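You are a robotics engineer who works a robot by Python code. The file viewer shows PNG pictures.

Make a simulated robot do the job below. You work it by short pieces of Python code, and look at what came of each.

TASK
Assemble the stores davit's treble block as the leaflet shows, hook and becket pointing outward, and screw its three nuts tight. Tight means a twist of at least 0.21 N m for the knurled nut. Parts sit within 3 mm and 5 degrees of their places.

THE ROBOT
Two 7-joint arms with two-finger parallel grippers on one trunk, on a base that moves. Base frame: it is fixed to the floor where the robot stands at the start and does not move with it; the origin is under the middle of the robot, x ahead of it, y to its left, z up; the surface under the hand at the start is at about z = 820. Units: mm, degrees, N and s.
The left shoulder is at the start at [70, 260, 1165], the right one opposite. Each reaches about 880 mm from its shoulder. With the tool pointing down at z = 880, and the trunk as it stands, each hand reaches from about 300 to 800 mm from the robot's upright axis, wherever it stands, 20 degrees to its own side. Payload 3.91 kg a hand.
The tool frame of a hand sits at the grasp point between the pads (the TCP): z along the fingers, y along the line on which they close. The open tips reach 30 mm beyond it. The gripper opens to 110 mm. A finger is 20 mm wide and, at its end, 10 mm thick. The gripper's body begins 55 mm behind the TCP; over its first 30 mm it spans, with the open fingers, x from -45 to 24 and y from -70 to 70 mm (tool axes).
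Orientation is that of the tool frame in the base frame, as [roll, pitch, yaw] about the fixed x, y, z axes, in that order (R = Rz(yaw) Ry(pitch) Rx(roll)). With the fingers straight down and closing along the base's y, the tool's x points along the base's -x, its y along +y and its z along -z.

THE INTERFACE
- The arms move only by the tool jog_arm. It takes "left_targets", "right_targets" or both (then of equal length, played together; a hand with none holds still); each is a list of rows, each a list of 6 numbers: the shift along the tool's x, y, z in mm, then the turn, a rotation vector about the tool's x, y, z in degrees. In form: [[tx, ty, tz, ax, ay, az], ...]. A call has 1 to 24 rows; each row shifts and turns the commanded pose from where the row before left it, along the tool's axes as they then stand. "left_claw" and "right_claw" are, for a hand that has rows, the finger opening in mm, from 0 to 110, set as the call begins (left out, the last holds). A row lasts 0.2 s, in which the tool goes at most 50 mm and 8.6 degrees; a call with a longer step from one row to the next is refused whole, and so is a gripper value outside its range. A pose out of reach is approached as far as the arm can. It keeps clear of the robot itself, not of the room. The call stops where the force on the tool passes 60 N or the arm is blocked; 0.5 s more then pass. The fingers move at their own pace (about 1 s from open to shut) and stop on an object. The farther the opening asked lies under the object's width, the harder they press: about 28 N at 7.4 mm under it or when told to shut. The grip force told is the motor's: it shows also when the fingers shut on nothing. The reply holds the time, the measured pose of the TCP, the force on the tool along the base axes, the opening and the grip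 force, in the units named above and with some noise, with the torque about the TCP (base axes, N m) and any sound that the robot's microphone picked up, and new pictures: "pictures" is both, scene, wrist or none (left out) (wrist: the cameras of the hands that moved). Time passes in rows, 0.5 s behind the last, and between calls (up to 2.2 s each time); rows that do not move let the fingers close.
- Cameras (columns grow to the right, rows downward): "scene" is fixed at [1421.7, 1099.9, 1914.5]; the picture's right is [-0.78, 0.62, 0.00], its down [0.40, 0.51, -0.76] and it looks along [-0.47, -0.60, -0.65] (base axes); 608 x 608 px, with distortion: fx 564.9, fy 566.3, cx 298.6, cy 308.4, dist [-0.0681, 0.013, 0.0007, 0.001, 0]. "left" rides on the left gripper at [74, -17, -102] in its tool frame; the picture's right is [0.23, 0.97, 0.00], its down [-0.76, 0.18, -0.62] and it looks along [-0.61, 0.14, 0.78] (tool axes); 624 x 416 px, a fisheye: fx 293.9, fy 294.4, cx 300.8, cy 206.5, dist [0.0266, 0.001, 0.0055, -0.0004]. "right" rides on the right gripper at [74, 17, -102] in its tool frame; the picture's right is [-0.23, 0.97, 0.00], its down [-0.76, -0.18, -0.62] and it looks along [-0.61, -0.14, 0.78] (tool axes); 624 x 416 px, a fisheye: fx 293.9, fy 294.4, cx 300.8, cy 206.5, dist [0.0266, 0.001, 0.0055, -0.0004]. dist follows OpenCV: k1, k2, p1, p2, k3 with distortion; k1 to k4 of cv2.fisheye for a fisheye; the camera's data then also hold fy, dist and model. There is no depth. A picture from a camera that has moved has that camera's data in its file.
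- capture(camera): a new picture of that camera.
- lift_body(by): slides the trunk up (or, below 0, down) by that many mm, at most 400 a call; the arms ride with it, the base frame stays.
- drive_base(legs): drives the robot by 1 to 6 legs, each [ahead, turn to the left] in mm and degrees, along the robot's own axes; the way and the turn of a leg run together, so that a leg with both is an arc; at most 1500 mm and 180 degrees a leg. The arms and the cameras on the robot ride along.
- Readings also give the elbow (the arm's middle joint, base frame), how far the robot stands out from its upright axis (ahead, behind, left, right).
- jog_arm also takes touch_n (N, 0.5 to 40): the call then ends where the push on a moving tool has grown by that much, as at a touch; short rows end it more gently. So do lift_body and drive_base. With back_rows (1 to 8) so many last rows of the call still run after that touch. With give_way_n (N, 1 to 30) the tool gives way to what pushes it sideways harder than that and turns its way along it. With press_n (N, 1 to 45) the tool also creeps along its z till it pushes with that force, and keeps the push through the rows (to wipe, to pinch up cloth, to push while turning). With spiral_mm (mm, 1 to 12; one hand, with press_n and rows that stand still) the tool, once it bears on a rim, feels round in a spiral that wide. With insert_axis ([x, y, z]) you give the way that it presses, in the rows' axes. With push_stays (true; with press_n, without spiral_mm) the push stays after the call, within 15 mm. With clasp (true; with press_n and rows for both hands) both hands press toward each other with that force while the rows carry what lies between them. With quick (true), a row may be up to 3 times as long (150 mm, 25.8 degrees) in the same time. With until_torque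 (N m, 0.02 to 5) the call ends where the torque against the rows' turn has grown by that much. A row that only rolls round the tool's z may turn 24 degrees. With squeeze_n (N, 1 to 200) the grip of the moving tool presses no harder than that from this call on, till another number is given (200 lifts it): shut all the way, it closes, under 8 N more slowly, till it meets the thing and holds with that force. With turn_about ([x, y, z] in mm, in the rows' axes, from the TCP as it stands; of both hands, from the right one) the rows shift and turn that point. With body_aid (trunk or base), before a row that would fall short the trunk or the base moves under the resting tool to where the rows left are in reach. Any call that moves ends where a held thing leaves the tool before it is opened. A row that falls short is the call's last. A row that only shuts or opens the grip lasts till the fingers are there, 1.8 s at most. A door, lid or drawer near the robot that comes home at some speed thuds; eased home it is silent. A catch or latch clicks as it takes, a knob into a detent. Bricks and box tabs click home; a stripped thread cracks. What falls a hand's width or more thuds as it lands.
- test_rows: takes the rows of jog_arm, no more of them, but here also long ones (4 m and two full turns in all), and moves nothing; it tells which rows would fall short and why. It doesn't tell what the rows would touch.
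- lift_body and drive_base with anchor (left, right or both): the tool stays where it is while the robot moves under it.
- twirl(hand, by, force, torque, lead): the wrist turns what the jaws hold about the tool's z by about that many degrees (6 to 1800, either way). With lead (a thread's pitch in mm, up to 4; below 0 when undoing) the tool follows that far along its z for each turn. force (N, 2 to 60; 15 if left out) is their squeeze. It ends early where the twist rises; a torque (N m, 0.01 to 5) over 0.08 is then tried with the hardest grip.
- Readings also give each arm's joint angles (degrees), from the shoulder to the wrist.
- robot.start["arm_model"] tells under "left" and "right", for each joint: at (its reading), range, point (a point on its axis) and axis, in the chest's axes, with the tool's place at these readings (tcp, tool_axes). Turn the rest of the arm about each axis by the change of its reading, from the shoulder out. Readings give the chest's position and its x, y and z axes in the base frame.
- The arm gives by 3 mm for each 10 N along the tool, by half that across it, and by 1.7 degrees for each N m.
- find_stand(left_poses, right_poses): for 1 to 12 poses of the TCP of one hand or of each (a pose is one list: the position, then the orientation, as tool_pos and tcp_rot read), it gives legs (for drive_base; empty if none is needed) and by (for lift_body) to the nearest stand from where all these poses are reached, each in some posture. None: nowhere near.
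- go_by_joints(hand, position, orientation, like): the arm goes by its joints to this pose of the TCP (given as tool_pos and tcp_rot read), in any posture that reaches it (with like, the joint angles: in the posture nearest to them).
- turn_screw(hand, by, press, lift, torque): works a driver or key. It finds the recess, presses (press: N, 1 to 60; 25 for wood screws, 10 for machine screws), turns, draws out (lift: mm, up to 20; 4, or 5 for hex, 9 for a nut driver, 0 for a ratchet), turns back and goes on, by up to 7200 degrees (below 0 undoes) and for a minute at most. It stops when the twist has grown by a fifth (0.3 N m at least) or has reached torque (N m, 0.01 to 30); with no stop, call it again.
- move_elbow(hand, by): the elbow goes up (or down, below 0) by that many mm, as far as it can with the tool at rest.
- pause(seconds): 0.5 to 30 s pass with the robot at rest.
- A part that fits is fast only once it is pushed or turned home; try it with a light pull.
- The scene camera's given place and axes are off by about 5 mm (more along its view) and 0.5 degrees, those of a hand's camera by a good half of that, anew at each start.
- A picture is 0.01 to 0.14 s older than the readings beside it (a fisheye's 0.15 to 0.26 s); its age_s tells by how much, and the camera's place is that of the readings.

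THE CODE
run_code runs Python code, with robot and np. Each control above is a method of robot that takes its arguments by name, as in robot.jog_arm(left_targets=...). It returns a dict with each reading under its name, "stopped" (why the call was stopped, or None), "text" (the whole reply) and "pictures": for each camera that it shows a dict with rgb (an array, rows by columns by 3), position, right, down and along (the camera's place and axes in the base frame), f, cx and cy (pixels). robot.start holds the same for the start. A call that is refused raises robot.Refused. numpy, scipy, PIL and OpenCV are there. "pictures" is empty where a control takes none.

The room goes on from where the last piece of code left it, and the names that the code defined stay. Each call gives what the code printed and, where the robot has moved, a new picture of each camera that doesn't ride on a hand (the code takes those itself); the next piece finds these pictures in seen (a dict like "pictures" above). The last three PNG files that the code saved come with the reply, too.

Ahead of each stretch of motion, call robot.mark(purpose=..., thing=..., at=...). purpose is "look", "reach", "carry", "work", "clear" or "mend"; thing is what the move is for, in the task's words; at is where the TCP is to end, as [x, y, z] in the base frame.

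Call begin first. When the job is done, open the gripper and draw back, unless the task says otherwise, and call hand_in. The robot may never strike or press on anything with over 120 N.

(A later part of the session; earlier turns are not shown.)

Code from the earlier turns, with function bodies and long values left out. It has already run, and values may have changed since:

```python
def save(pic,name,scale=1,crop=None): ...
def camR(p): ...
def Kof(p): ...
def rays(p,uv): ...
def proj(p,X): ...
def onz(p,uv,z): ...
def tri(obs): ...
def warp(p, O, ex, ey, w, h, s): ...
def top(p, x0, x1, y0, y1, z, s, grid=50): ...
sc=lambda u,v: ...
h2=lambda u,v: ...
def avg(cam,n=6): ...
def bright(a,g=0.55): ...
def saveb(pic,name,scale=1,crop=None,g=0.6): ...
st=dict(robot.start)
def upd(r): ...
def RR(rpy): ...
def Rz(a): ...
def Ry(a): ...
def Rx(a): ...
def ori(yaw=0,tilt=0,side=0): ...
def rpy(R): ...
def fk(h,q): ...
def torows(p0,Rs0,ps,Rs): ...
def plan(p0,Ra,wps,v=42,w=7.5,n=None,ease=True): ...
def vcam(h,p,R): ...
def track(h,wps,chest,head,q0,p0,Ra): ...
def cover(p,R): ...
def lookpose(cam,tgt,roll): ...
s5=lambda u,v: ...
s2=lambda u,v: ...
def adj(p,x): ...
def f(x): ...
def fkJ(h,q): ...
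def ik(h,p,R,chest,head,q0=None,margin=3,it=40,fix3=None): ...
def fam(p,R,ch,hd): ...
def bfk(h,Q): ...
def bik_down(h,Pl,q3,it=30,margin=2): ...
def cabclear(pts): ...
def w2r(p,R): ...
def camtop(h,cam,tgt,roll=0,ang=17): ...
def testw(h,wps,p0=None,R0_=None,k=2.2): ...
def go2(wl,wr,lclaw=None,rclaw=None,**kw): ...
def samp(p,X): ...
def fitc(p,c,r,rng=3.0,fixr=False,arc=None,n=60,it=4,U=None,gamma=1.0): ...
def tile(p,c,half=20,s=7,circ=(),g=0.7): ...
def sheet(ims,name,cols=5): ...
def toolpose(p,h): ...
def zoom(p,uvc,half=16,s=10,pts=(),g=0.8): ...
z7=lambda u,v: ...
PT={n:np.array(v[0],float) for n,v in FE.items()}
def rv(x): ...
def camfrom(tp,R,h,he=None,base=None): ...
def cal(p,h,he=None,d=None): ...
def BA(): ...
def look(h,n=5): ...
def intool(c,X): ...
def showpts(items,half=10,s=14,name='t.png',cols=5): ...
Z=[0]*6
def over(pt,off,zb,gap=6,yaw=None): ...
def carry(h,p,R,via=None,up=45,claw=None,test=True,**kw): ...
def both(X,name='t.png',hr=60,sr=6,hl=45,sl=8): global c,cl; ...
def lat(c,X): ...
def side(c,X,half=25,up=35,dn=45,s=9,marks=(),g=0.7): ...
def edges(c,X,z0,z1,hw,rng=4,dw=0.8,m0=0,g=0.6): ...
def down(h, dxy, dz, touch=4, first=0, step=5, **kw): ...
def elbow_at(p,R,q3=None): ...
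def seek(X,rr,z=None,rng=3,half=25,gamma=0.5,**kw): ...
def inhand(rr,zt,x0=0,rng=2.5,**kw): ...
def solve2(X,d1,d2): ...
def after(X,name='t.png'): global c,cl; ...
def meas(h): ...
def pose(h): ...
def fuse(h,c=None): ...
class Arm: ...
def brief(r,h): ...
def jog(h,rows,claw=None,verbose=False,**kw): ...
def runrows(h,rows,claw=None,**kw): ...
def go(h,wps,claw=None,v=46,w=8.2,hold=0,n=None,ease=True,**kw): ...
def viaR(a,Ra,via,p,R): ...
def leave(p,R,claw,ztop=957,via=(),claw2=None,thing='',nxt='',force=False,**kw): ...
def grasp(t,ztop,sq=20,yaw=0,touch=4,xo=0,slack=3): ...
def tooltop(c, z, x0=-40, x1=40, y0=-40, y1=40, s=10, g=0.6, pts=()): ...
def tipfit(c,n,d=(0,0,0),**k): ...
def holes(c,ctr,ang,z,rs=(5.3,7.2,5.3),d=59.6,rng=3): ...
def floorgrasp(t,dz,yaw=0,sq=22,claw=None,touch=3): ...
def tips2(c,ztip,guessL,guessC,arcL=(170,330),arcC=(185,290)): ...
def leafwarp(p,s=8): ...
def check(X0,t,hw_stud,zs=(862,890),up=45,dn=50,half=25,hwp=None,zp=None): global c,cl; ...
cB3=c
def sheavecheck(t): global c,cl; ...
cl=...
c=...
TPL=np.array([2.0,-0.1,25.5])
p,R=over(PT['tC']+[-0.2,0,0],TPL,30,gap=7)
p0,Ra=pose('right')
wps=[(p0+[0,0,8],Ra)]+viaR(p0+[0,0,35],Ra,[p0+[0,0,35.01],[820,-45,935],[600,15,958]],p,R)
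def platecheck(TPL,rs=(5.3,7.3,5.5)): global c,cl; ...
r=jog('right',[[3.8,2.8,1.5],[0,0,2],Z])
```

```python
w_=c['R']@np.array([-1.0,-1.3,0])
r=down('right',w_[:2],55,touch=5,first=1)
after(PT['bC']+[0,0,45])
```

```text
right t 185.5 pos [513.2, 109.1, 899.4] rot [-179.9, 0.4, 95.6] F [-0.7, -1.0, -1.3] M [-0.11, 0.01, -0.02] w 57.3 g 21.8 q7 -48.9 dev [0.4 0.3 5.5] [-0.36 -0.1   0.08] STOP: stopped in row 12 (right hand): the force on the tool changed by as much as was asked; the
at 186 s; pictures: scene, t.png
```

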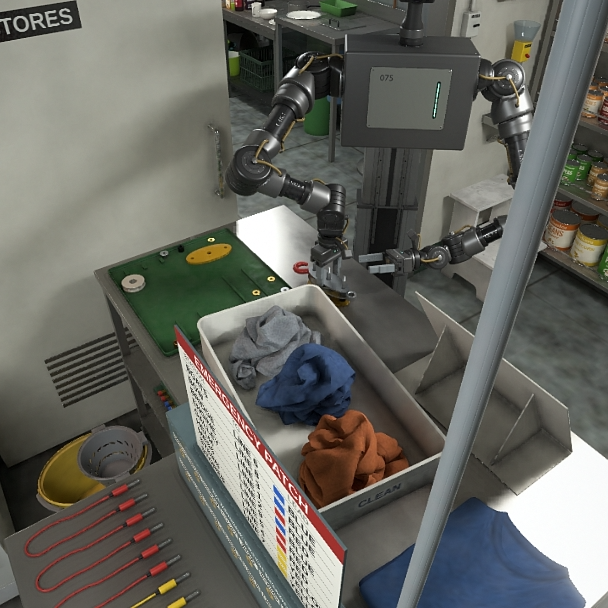

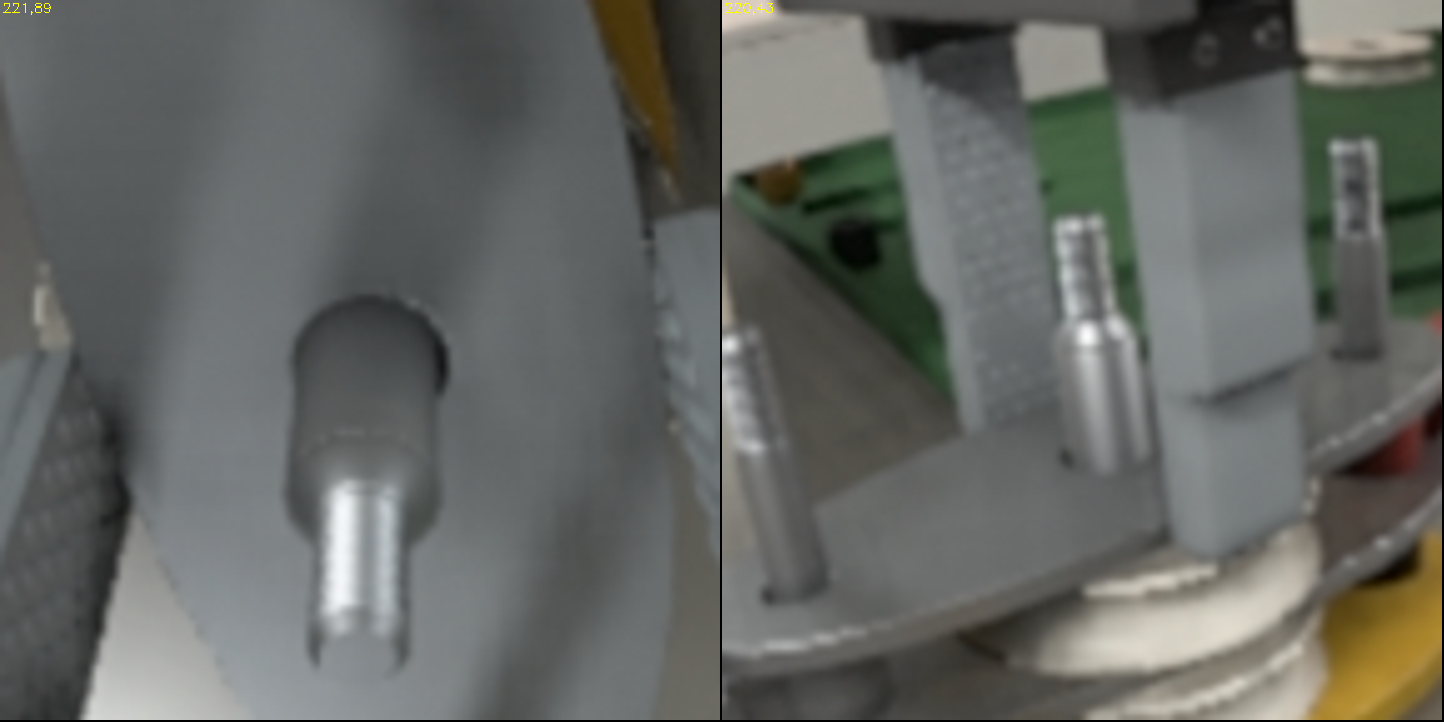

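```python
r=leave([751,-360,882],ori(-96),72,via=[[595,15,957],[725,-290,925]],claw2=34,thing='partition plate on hook and becket',nxt='third spacer')
if r:
    c=look('right'); cl=look('left'); print(c['tp'])
    cc,r_=seek([751.5,-361,841],5.2)
    sheet([tooltop(c,833,-40,35,-45,45,7,pts=[intool(c,cc)]),zoom(cl,proj(cl,PT['bC']+[0,-10,40])[0],125,3)],'t.png')
```

```text
every row is in reach (array([  46.,   92., -117.,   88.,  -19.,    3., -129.]), np.float64(0.1), array([ 663., -381., 1366.]), 133)
right t 190.2 pos [753.2, -357.6, 881.6] rot [179.9, 0.2, 84.3] F [0.3, 0.3, -0.3] M [0.01, 0.01, -0.04] w 34.3 g 0.1 q7 -129.7 dev [ 1.9  1.8 -0.4] [-0.18 -0.06  0.23] STOP: None
elbow [660.9, -386.0, 1363.7] chest [144.8, 0.0, 1382.8]
[ 752.62 -358.85  881.57]
found [ 751.52 -363.77  841.  ] r 5.25 e 0.17 tool [-4.91 -0.63 40.58]
at 190 s; pictures: scene, t.png
```

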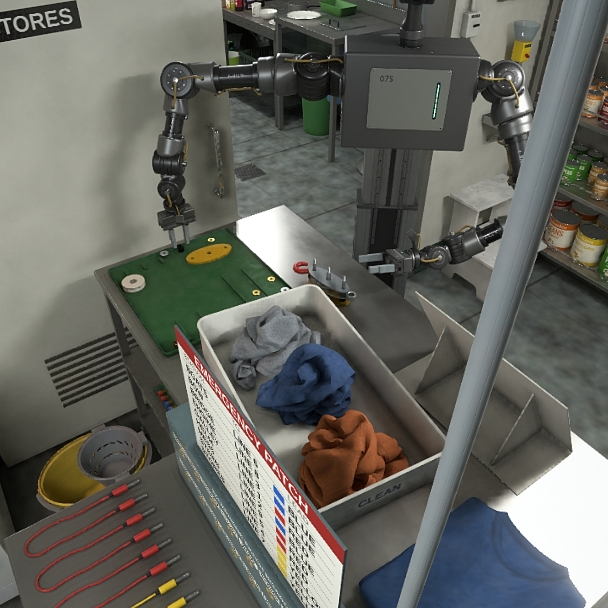

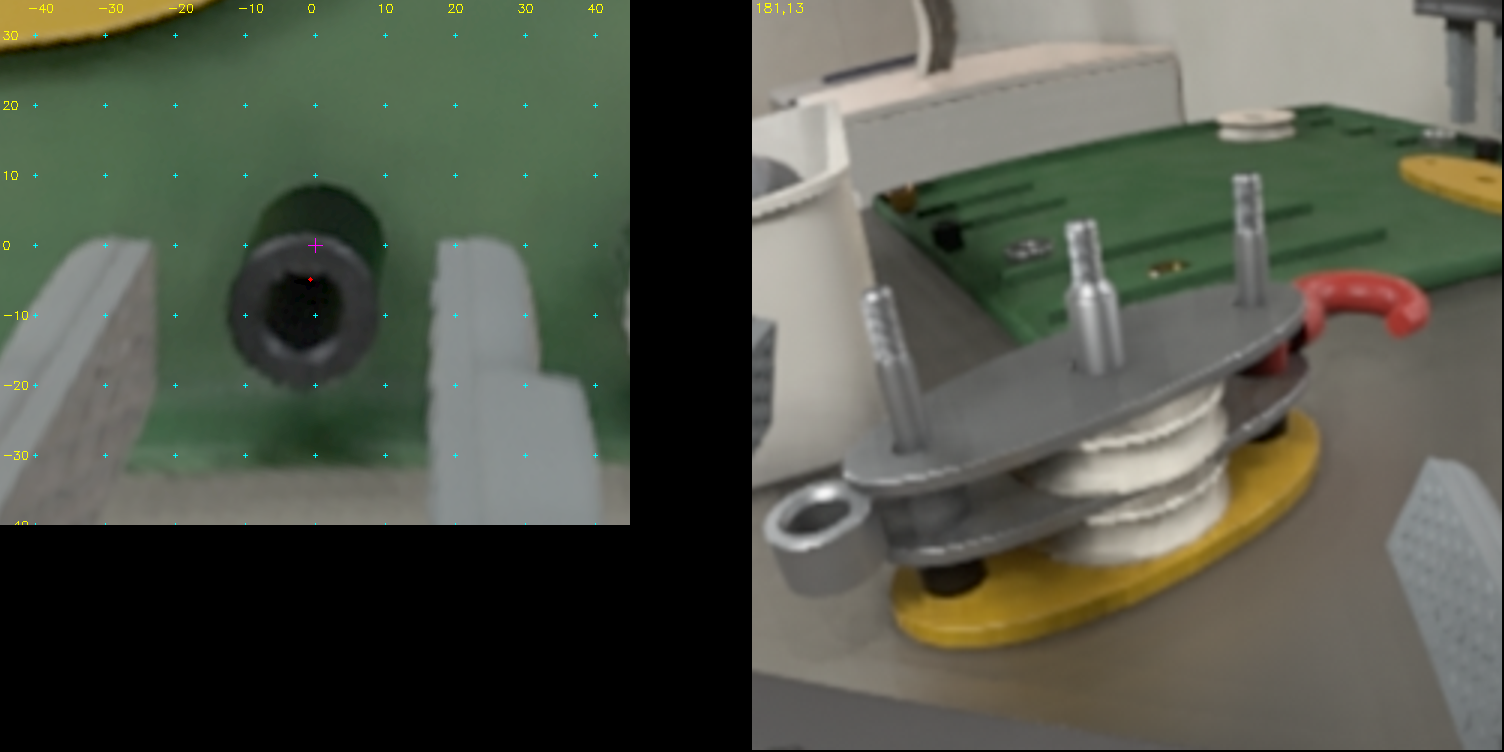

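```python
def lag():
    p,R=pose('right'); return (meas('right')[0]+c['tp'])/2-p
tt=intool(c,cc)+0.8*(lag()@c['R']); print(tt)
r=grasp(tt,17.5,sq=20)
if r:
    c=look('right'); zt=(c['tp'][2]+meas('right')[0][2]+pose('right')[0][2])/3-841.2
    cc,r_,t=inhand(5.3,zt); sheet([tooltop(c,841,-25,25,-30,30,7,pts=[t])],'t0.png')
    if 18<r['right_gripper_width']<21 and abs(t[1])<1.2:
        ZB=zt+17.2; p,R=over(PT['tR']+[-0.2,0,0],t,ZB,gap=7)
        robot.mark(purpose='carry',thing='spacer onto the right stud',at=[518,50,908])
        r=carry('right',p,R,via=[[715,-270,935],[590,-25,958]],up=35); print(p)
        check(PT['tR'],t,4.7,zs=(880,894),hwp=10.2,zp=(924,927)); print('lag',lag())
```

```text
[-3.97  0.2  40.78]
right t 191.7 pos [752.3, -362.5, 857.4] rot [179.9, 0.2, 84.2] F [0.8, 0.3, 0.3] M [-0.04, -0.02, -0.01] w 34.3 g 0.0 q7 -127.0 dev [ 0.   1.1 -1.4] [-0.17 -0.1   0.14] STOP: None
right t 193.2 pos [752.3, -362.1, 857.0] rot [179.9, 0.2, 84.2] F [-0.3, -0.4, 0.1] M [0.04, -0.01, 0.03] w 19.0 g 16.6 q7 -126.9 dev [ 0.   1.1 -1.3] [-0.12 -0.07  0.1 ] STOP: None
in hand [-0.15  0.07 15.9 ] r 5.12 e 0.11
right t 196.6 pos [515.6, 49.9, 958.4] rot [179.9, -0.3, 95.1] F [0.1, -0.2, 0.0] M [0.01, 0.0, 0.01] w 19.0 g 16.5 q7 -37.7 dev [-1.8 -0.2  2.1] [ 0.31 -0.02 -0.21] STOP: None
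elbow [734.4, -12.7, 1292.8] chest [146.5, -1.2, 1389.5]
[517.78  50.39 955.67]
right: stud [1.1, 4.8] part 1.73 | left: [[1.2, 5.3], [1.35, 4.3], [2.15, 9.4]] | part at [516.33  50.39 941.3 ]
lag [-1.11 -0.13  1.27]
at 197 s; pictures: scene, t0.png, t.png
```

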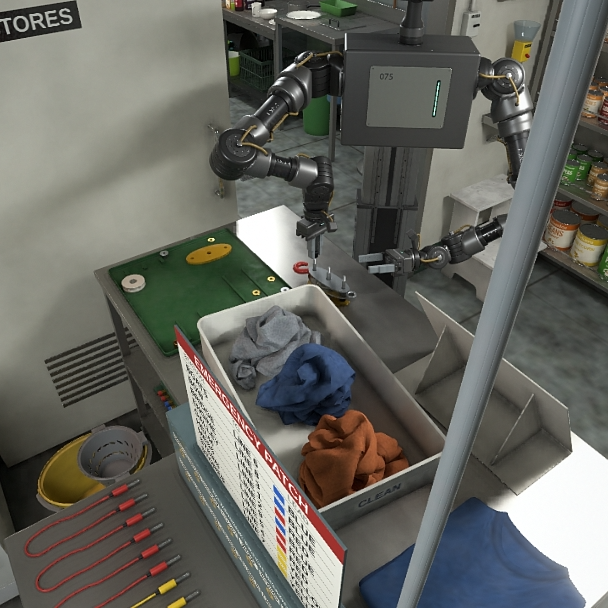

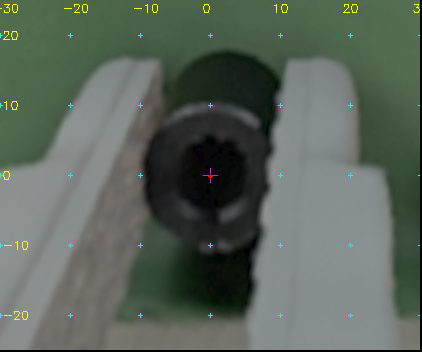

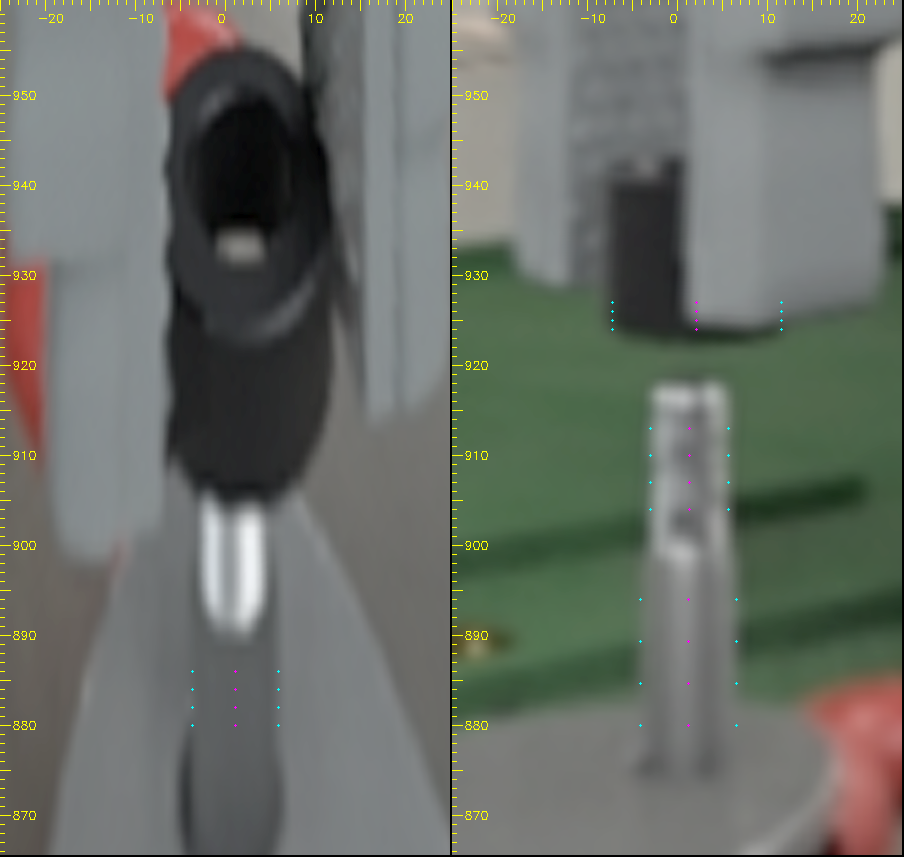

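```python
d=solve2(PT['tR'],-1.1,-1.1)+0.7*lag()[:2]; print(d)
r=down('right',d,54,touch=5,first=2)
after(PT['bR']+[0,0,50])
```

```text
[0.4  0.41]
right t 199.8 pos [518.0, 49.8, 908.5] rot [179.9, -0.3, 95.1] F [0.3, 0.0, 0.6] M [-0.02, 0.02, -0.01] w 19.0 g 16.9 q7 -49.7 dev [ 0.6 -0.7  5.8] [ 0.26 -0.04 -0.15] STOP: stopped in row 12 (right hand): the force on the tool changed by as much as was asked; the
at 200 s; pictures: scene, t.png
```

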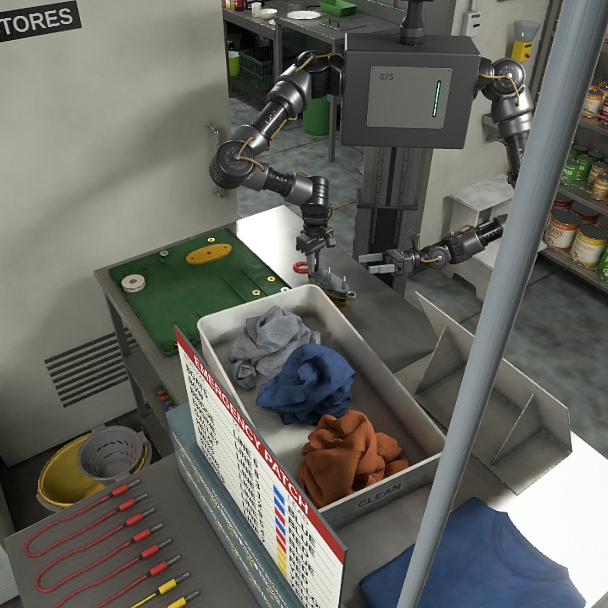

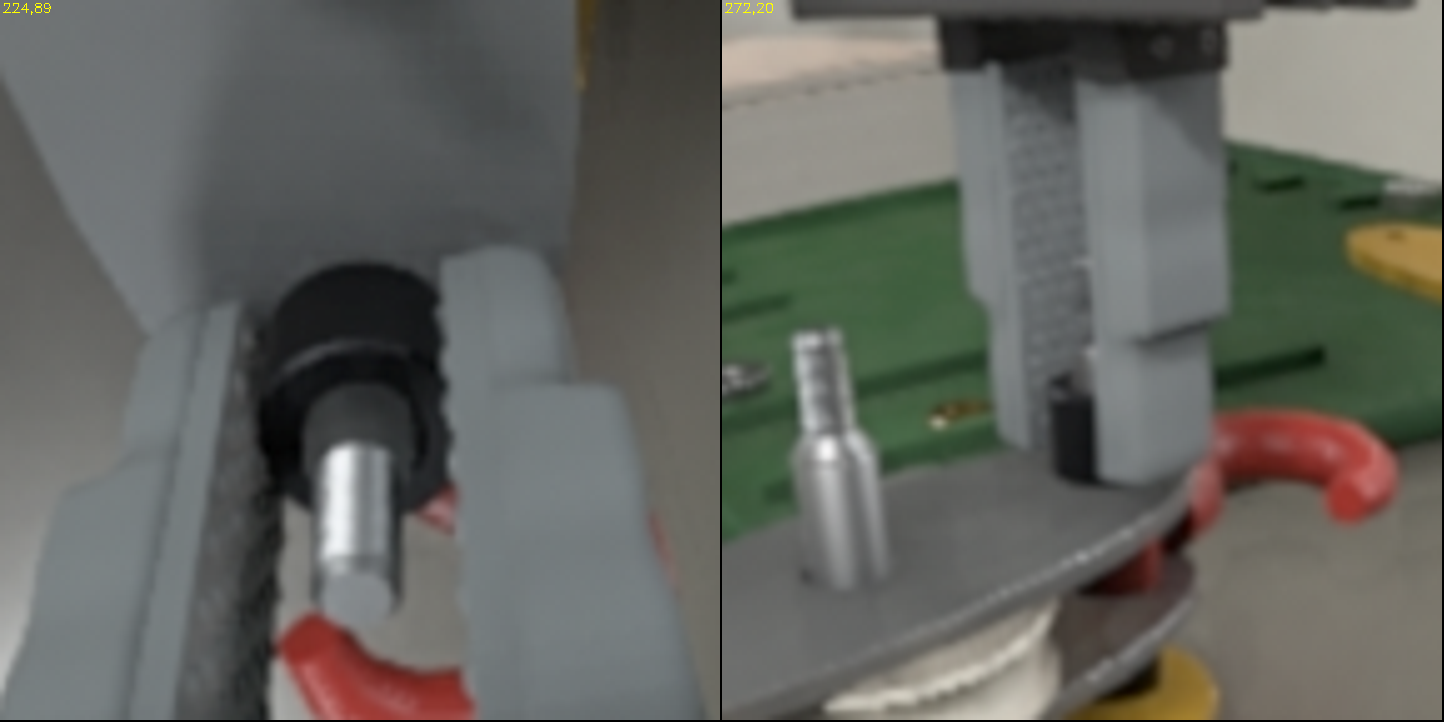

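```python
r=leave([840.5,41,886],ori(-97),34,via=[[620,25,955],[800,30,925]],thing='spacer on the right stud',nxt='fourth spacer')
if r:
    c=look('right'); cl=look('left'); print(c['tp'],lag())
    cc,r_=seek([840.7,42.5,841],5.2)
    sheet([tooltop(c,833,-40,35,-45,45,7,g=0.45,pts=[intool(c,cc)]),zoom(cl,proj(cl,PT['bC']+[0,-10,40])[0],125,3)],'t.png')
```

```text
every row is in reach (array([  75.,   49., -120.,   72.,  -48.,    2.,  -99.]), np.float64(0.0), array([ 754., -115., 1306.]), 408)
right t 203.7 pos [839.5, 41.3, 886.1] rot [-179.8, 0.0, 83.3] F [-0.4, 0.2, 0.9] M [-0.03, -0.01, -0.02] w 34.1 g 0.2 q7 -100.7 dev [-0.3  0.3  0.1] [0.02 0.19 0.22] STOP: None
elbow [752.8, -116.6, 1300.0] chest [146.6, -1.0, 1387.9]
[840.96  41.3  886.16] [-0.16  0.18  0.08]
found [840.92  41.62 841.  ] r 5.6 e 0.53 tool [ 0.31  0.06 45.16]
at 204 s; pictures: scene, t.png
```

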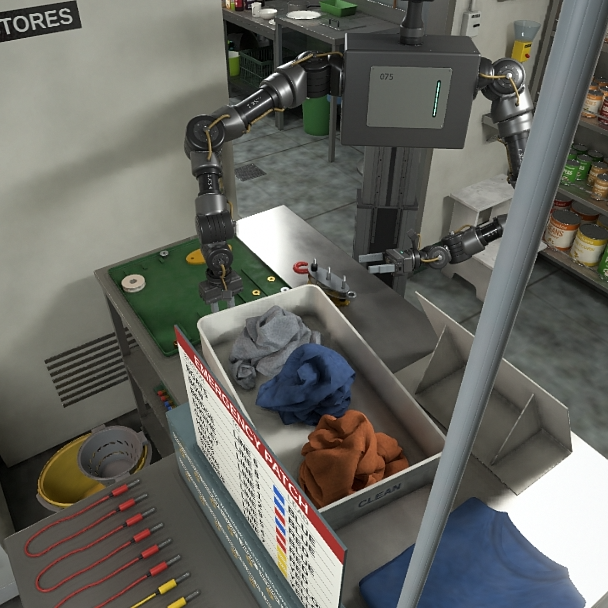

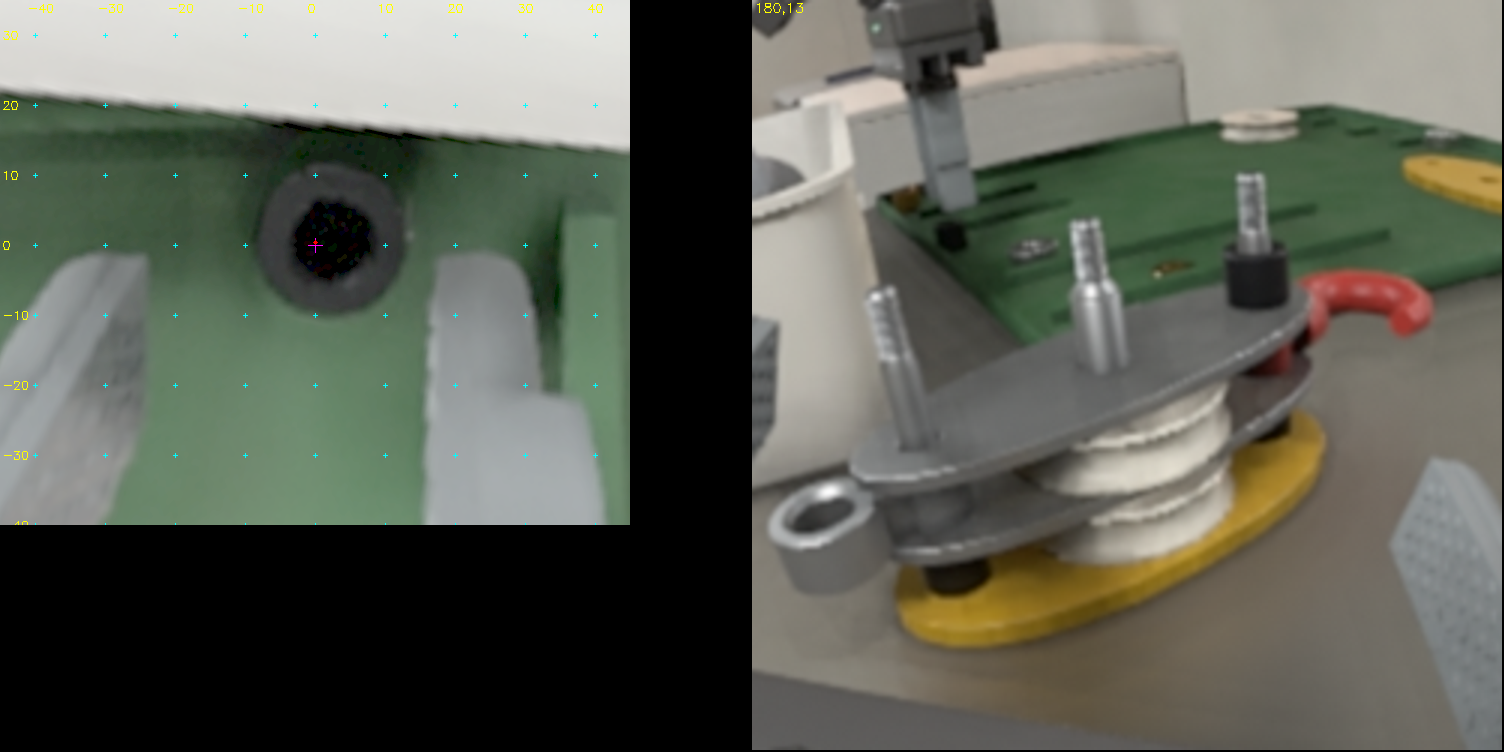

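```python
X_=c['tp']+c['R']@[4.5,3.1,45.1]; cc,r_=seek(X_,5.2,rng=2)
r=grasp(intool(c,cc),18,sq=20,xo=2.7)
if r and 18<r['right_gripper_width']<21:
    zt=(meas('right')[0][2]+pose('right')[0][2])/2-841.2
    robot.mark(purpose='carry',thing='spacer onto the left stud',at=[507,167,909])
    r=jog('right',[[-.5,0,-3],[-1,0,-8],[-4,0,-14],[-8,0,-14],Z])
    c=look('right'); cc,r_,t=inhand(5.3,zt,2.7); sheet([tooltop(c,c['tp'][2]-zt,-25,25,-30,30,7,g=0.45,pts=[t])],'t0.png')
```

```text
found [844.47  45.42 841.05] r 5.12 e 0.18 tool [ 4.52  3.13 45.1 ]
right t 205.2 pos [843.7, 44.2, 857.1] rot [-179.8, 0.0, 83.3] F [-0.3, -0.6, 0.8] M [0.02, 0.0, -0.03] w 34.1 g 0.0 q7 -102.4 dev [-0.1  1.5 -1.3] [0.03 0.11 0.18] STOP: None
right t 206.6 pos [845.3, 43.1, 858.5] rot [-179.8, -0.1, 83.3] F [0.3, 0.9, 1.1] M [-0.01, -0.07, 0.03] w 19.0 g 16.4 q7 -102.4 dev [ 0.6  0.6 -0.6] [0.13 0.07 0.11] STOP: None
right t 208.5 pos [842.6, 31.7, 898.5] rot [-179.9, -0.1, 83.3] F [0.1, 0.6, -1.0] M [-0.01, 0.01, 0.01] w 0.0 g 0.5 q7 -101.0 dev [-0.4  1.5  0.6] [0.1  0.03 0.14] STOP: stopped in row 5 (right hand): the held thing left the tool; the commanded pose is now the
in hand [ 3.14 -1.07 17.23] r 4.33 e 0.54
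at 209 s; pictures: scene, t0.png
```

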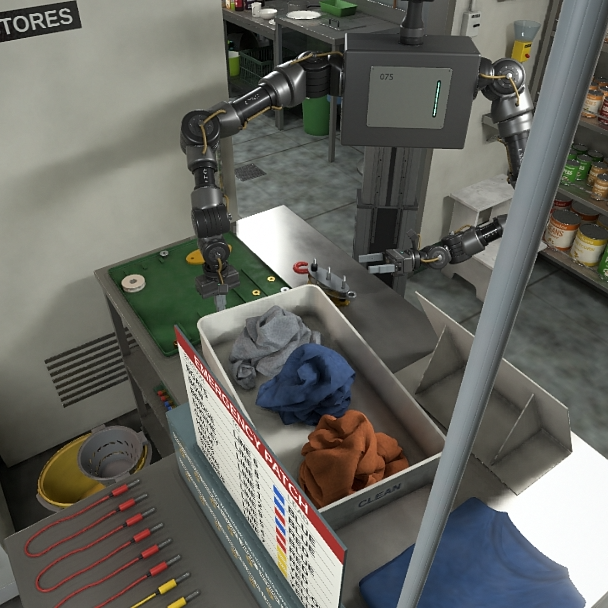

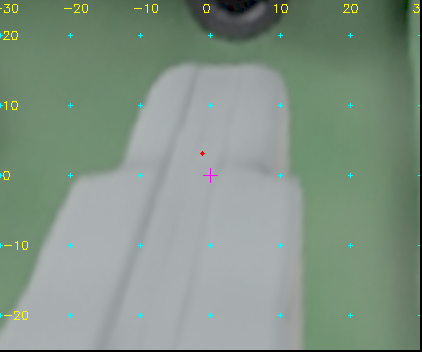

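```python
print(r['text']); cl=look('left')
save(c,'r.png',2)
cc,r_=seek([844.5,45.4,841],5.2,rng=2.5)
sheet([tooltop(c,833,-30,50,-45,45,7,g=0.45,pts=[intool(c,cc)]),zoom(cl,proj(cl,[844,45,850])[0],30,9)],'t.png')
```

```text
time_s: 208.5
left_tool_pos: [391.3, 172.2, 909.8]
left_tcp_rot: [-90.8, -69.8, -118.9]
left_wrist_force: [-0.9, 0.0, -0.2]
left_moment: [-0.01, 0.01, -0.02]
left_gripper_width: 110.0
left_finger_force: 0.0
left_joint angles: [28.2, 23.0, -108.4, 89.7, 30.2, 16.5, -167.8]
left_elbow: [21.5, 428.7, 1069.2]
right_tool_pos: [842.6, 31.7, 898.5]
right_tcp_rot: [-179.9, -0.1, 83.3]
right_wrist_force: [0.1, 0.6, -1.0]
right_moment: [-0.01, 0.01, 0.01]
right_gripper_width: 0.0
right_finger_force: 0.5
right_joint angles: [75.0, 51.9, -115.3, 74.4, -51.7, 0.5, -101.0]
right_elbow: [755.9, -135.6, 1312.7]
right joints allow a turn about the tool's z of: [290.0, -80.0]
trunk travel left (down, up): [-899.0, 41.0]
robot x, y, heading: [143.4, 0.2, 47.5]
stands out: [588.0, 284.0, 457.0, 616.0]
chest position: [145.7, 1.3, 1388.7]
chest axes: [[0.6762, 0.7367, -0.0003], [-0.7367, 0.6762, 0.0001], [0.0003, 0.0002, 1.0]]
stopped in row 5 (right hand): the held thing left the tool; the commanded pose is now the measured one
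found [846.29  45.3  841.  ] r 5.94 e 0.62 tool [14.76  3.11 56.5 ]
at 209 s; pictures: r.png, t.png
```

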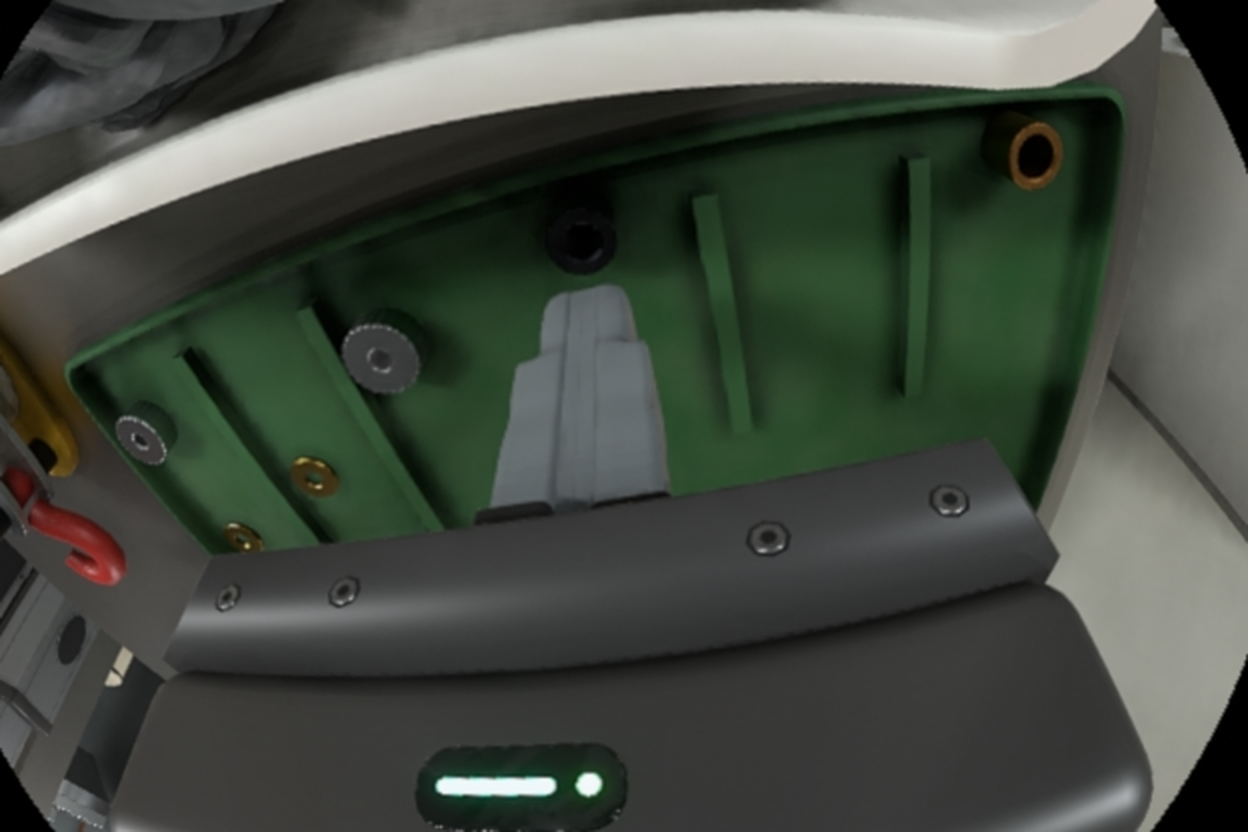

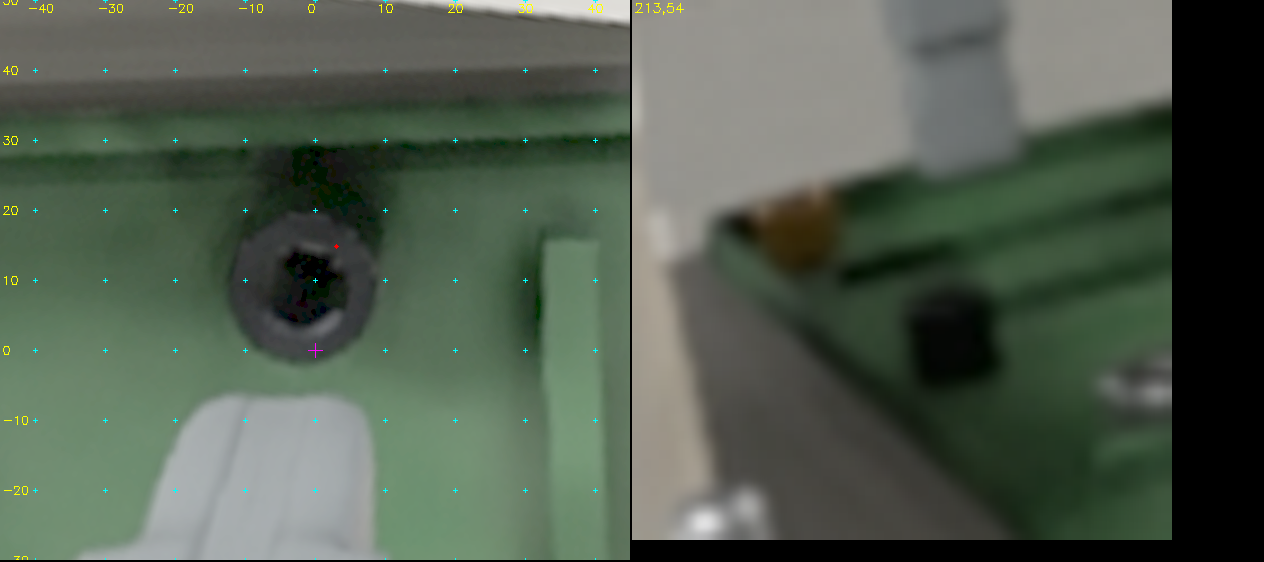

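```python
cc,r_=seek(c['tp']+c['R']@[12,-0.7,56.5],10,rng=1.8,arc=(150,390)); tt=intool(c,cc)
robot.mark(purpose='mend',thing='fourth spacer, gripped again',at=[843,42,857])
dz=(meas('right')[0][2]+c['tp'][2])/2-857
r=jog('right',[[(12-1.8)/2,-0.3,5],[(12-1.8)/2,-0.3,7],[0,0,(dz-12)/3],[0,0,(dz-12)/3],[0,0,(dz-12)/3]],claw=34,touch_n=4)
if pose('right')[0][2]<860:
    r=jog('right',[Z],claw=0,squeeze_n=200)
    zt=(meas('right')[0][2]+pose('right')[0][2])/2-841.2
    robot.mark(purpose='carry',thing='spacer onto the left stud',at=[507,167,909])
    r=jog('right',[[0,0,-2],[-1,0,-5],[-3,0,-12],[-8,0,-16],Z])
    c=look('right'); cc,r_,t=inhand(5.3,zt,1.8); sheet([tooltop(c,c['tp'][2]-zt,-25,25,-30,30,7,g=0.45,pts=[t])],'t0.png')
```

```text
found [841.85  42.63 841.01] r 9.98 e 0.12 tool [11.58 -0.99 56.5 ]
right t 210.8 pos [841.7, 41.3, 857.7] rot [-179.8, -0.1, 83.3] F [0.2, 0.9, 0.0] M [-0.01, 0.0, -0.04] w 34.0 g 0.1 q7 -102.5 dev [-1.  -0.5  1.5] [0.07 0.09 0.12] STOP: None
right t 211.6 pos [841.9, 41.3, 857.5] rot [-179.8, -0.1, 83.3] F [1.1, 1.0, -0.2] M [0.02, 0.02, 0.0] w 19.0 g 27.8 q7 -102.5 dev [-0.4 -0.3  0.7] [0.05 0.07 0.1 ] STOP: None
right t 213.0 pos [841.2, 29.4, 892.1] rot [-179.8, -0.1, 83.3] F [0.0, 0.5, -0.7] M [0.01, -0.03, 0.0] w 18.9 g 28.4 q7 -101.6 dev [ 0.3  0.2 -0.3] [0.07 0.08 0.11] STOP: None
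in hand [ 0.89  0.27 16.41] r 5.39 e 0.26
at 213 s; pictures: scene, t0.png
```

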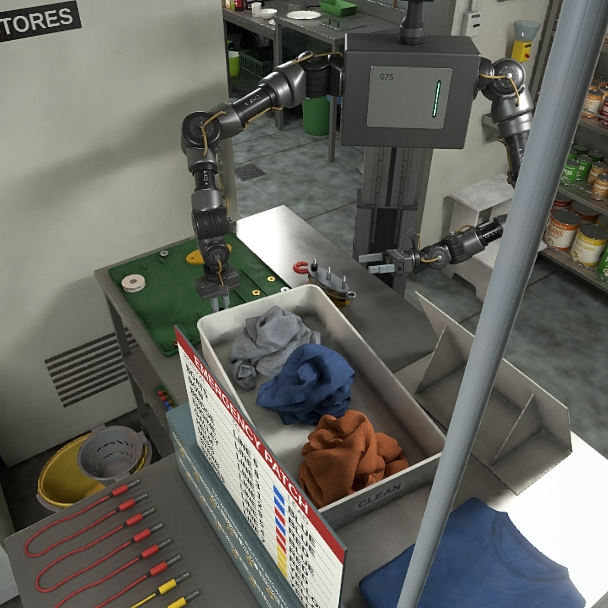

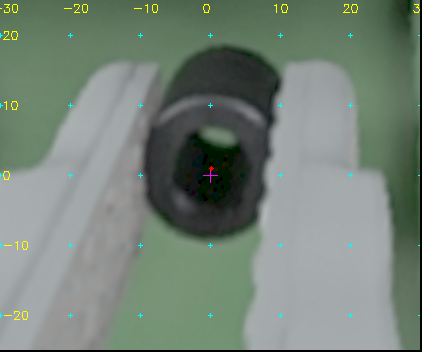

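```python
t=np.array([0.9,0.0,16.4]); ZB=33.6
p,R=over(PT['tL']+[-0.2,0,0],t,ZB,gap=7)
r=carry('right',p,R,via=[[760,22,945],[572,55,962]],up=12); print(p)
check(PT['tL'],t,4.7,zs=(880,894),hwp=10.2,zp=(923,925)); print('lag',lag())
```

```text
right t 215.8 pos [505.9, 164.1, 958.1] rot [-179.9, 0.1, 95.4] F [0.6, 0.5, 0.5] M [0.06, -0.03, -0.02] w 18.9 g 27.5 q7 -40.2 dev [-0.9 -4.   1.2] [-0.07  0.04  0.06] STOP: None
elbow [702.8, 68.4, 1306.6] chest [144.9, -1.3, 1384.9]
[506.93 168.11 956.57]
right: stud [-0.2, 5.25] part 0.27 | left: [[2.05, 4.9], [1.9, 4.1], [-1.3, 9.4]] | part at [506.15 164.97 941.04]
lag [-0.52 -2.41  0.72]
at 216 s; pictures: scene, t.png
```

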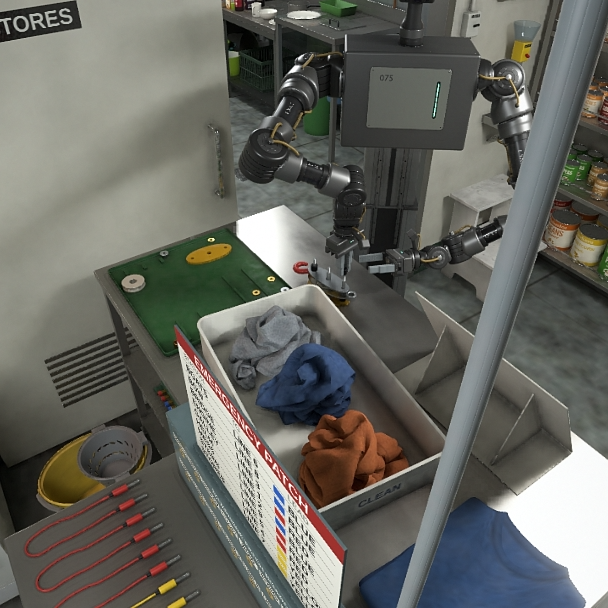

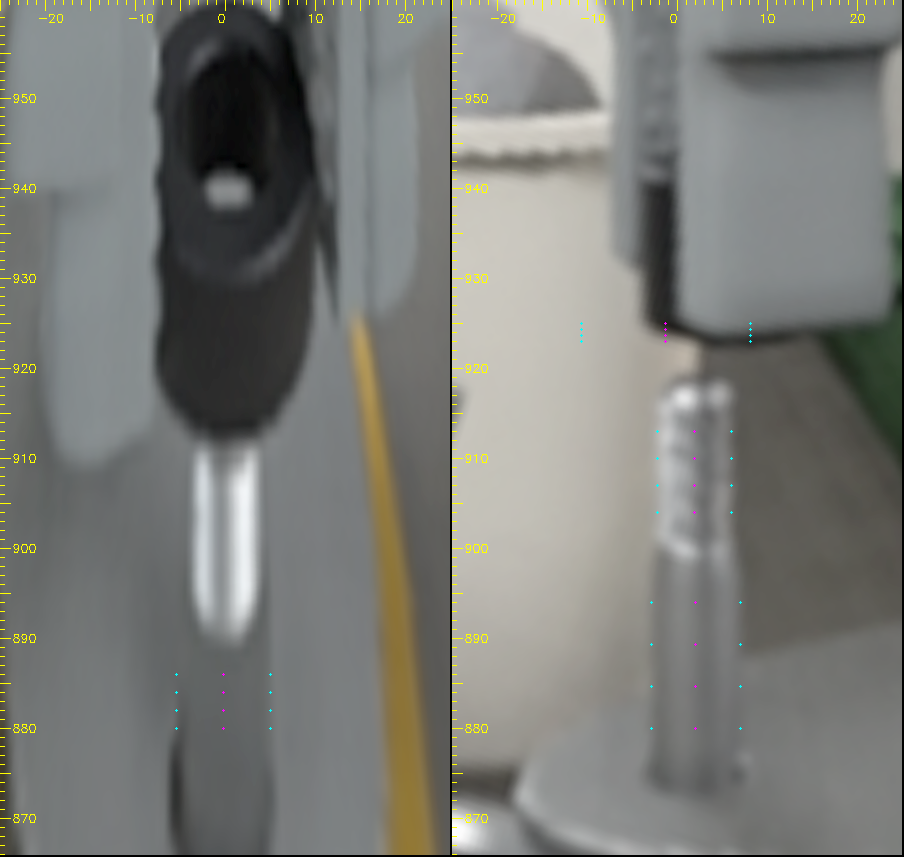

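```python
c_=look('right'); print(c_['tp'],c['tp'])
d=solve2(PT['tL'],-0.4,-4.1); print(d); d=d+0.7*lag()[:2]
p_,R_=pose('right')
r=jog('right',[R_.T@np.array([d[0],d[1],-1.5]),R_.T@np.array([0,0,-2]),Z])
check(PT['tL'],t,4.7,zs=(880,894),hwp=10.2,zp=(920,921.5)); print('lag',lag())
```

```text
[506.23 164.08 957.44] [506.23 164.08 957.44]
[1.02 3.98]
right t 216.4 pos [507.8, 167.3, 953.6] rot [-179.9, 0.1, 95.4] F [1.1, -0.2, -0.3] M [0.03, -0.04, 0.03] w 18.9 g 27.8 q7 -41.3 dev [ 0.4 -1.1 -0.2] [-0.1   0.05  0.04] STOP: None
right: stud [-0.0, 5.15] part -0.33 | left: [[1.15, 4.85], [1.95, 3.3], [3.95, 11.0]] | part at [507.37 168.91 936.75]
lag [ 0.23 -0.67 -0.1 ]
at 216 s; pictures: scene, t.png
```

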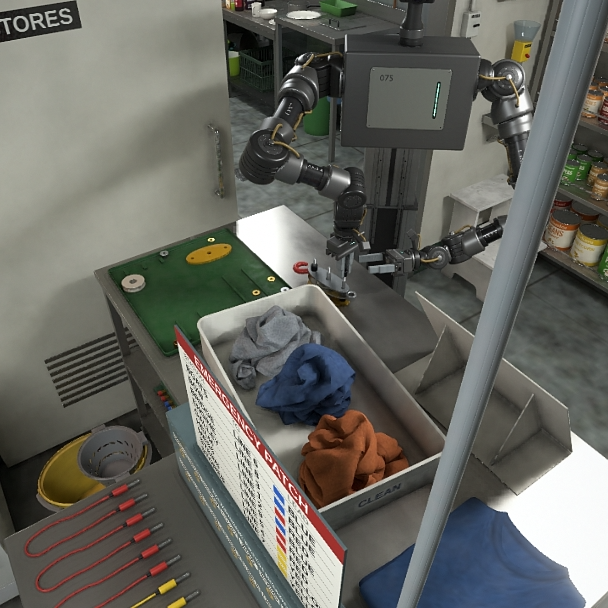

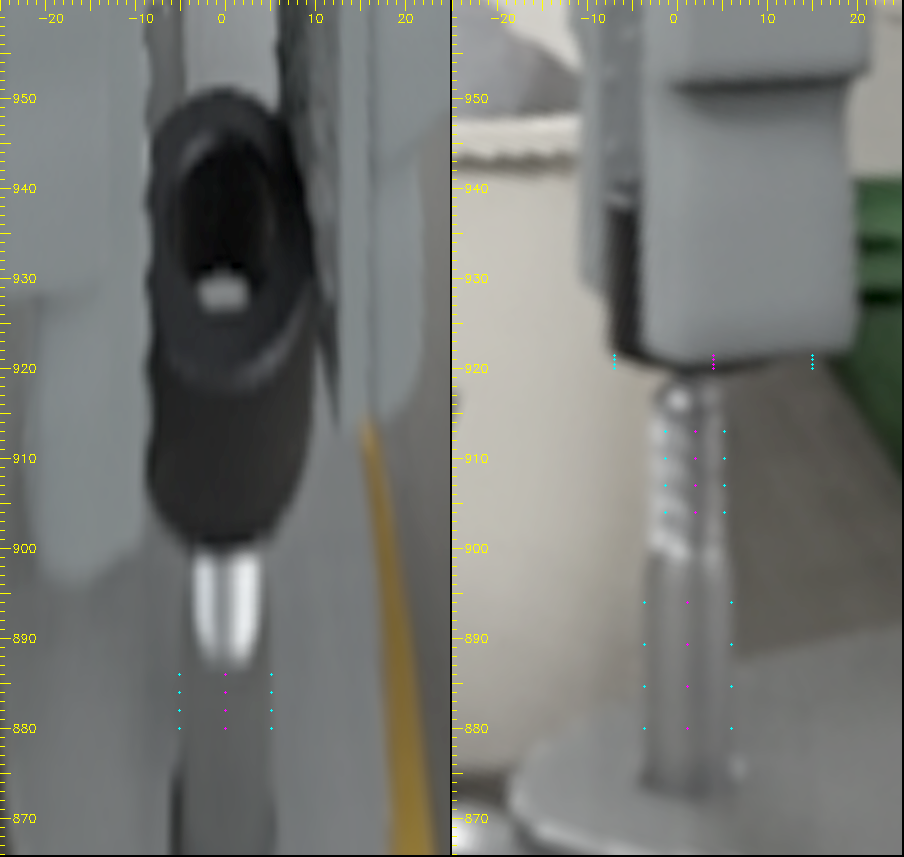

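```python
r=down('right',(0.0,0.7),48,touch=5,first=1)
after(PT['bL']+[0,0,50])
p0,Ra=pose('right')
for tgt,R_ in [([987.5,31,882],ori(-110)),([987.5,31,856],ori(-110)),([959,-292,882],ori(-100)),([959,-292,855],ori(-100))]:
    print(tgt,testw('right',[([p0[0],p0[1],957],Ra),([590,40,957],Ra),(np.array(tgt)+[-60,-15,40],R_),(tgt,R_)]))
```

```text
right t 219.4 pos [507.0, 169.4, 908.4] rot [-179.9, 0.1, 95.4] F [-0.3, -0.8, 0.4] M [-0.01, 0.02, -0.01] w 18.9 g 28.3 q7 -48.2 dev [-0.1  0.6  2.6] [-0.08  0.05  0.03] STOP: stopped in row 11 (right hand): the force on the tool changed by as much as was asked; the
[987.5, 31, 882] right hand would fall short: row 18 (row 18: joint 3 at its end (1 is at the shoulder); short by 17.0 mm and 0.0 degrees; the last pose is in reach with the trunk moved by -50.0 mm; with body_aid the robot looks for a place from which the rows are in reach)
[987.5, 31, 856] right hand would fall short: row 17, 18 (row 17: joint 3 at its end (1 is at the shoulder); short by 8.0 mm and 0.0 degrees; the last pose is in reach with the trunk moved by -50.0 mm; with body_aid the robot looks for a place from which the rows are in reach)
[959, -292, 882] every row is in reach
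[959, -292, 855] every row is in reach
at 219 s; pictures: scene, t.png
```

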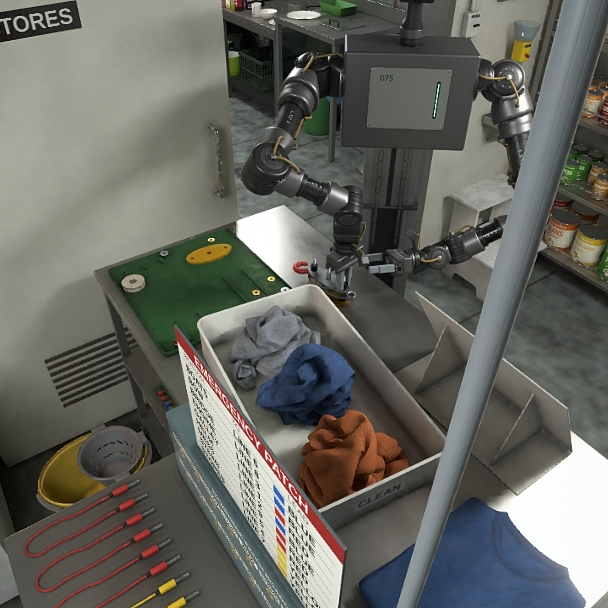

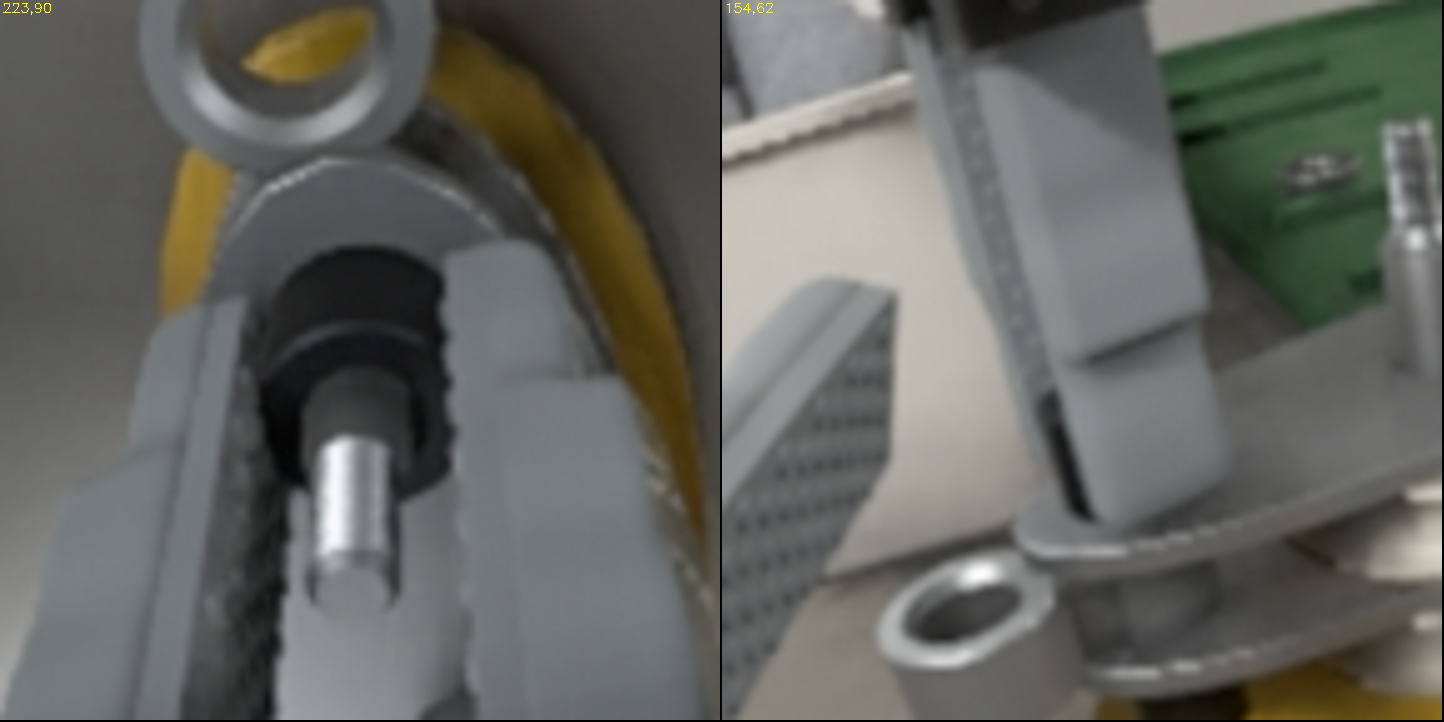

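```python
pl,Rl=meas('left'); q=np.array(st['left_joint angles']); ch=np.array(st['chest position']); hd=47.5
for dz in [0,-30,-60,-80,-100]:
    q,e,pts=ik('left',pl,Rl,ch+[0,0,dz],hd,q,margin=0.5); print(dz,q.round(),round(e,1),pts[3].round())
for dz in [-50,-70,-90,-110]:
    for z in (882,856):
        best=min(((ik('right',[987.5,31,z],ori(-94),ch+[0,0,dz],hd,[80,35,q3,35,-50,25,-120],margin=1,fix3=q3,it=80)[:2]) for q3 in (-144,-130,-118)),key=lambda a:a[1]); print(dz,z,best[0].round(),round(best[1],1))
sheet([tooltop(cB3,833,-35,45,45,150,7,g=0.5)],'t.png')
```

```text
0 [  29.   23. -108.   90.   30.   16. -168.] 0.0 [  22.  429. 1064.]
-30 [  31.   25. -109.   97.   29.   11. -169.] 0.0 [  19.  444. 1044.]
-60 [  33.   26. -109.  104.   28.    7. -170.] 0.0 [  18.  457. 1024.]
-80 [  34.   27. -109.  108.   28.    4. -171.] 0.0 [  18.  465. 1010.]
-100 [  35.   28. -108.  112.   27.    1. -171.] 0.0 [ 18. 472. 995.]
-50 882 [  71.   30. -144.   12.  -42.   52. -113.] 4.8
-50 856 [  65.   27. -144.    3.  -39.   56. -111.] 13.8
-70 882 [  77.   33. -144.   21.  -44.   47. -113.] 0.1
-70 856 [  70.   29. -144.   11.  -41.   52. -112.] 6.5
-90 882 [  82.   35. -144.   30.  -45.   43. -113.] 0.2
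-90 856 [  74.   31. -144.   15.  -44.   50. -114.] 0.4
-110 882 [  86.   37. -144.   34.  -47.   41. -113.] 0.2
-110 856 [  81.   35. -144.   28.  -45.   44. -113.] 0.0
at 219 s; pictures: t.png
```

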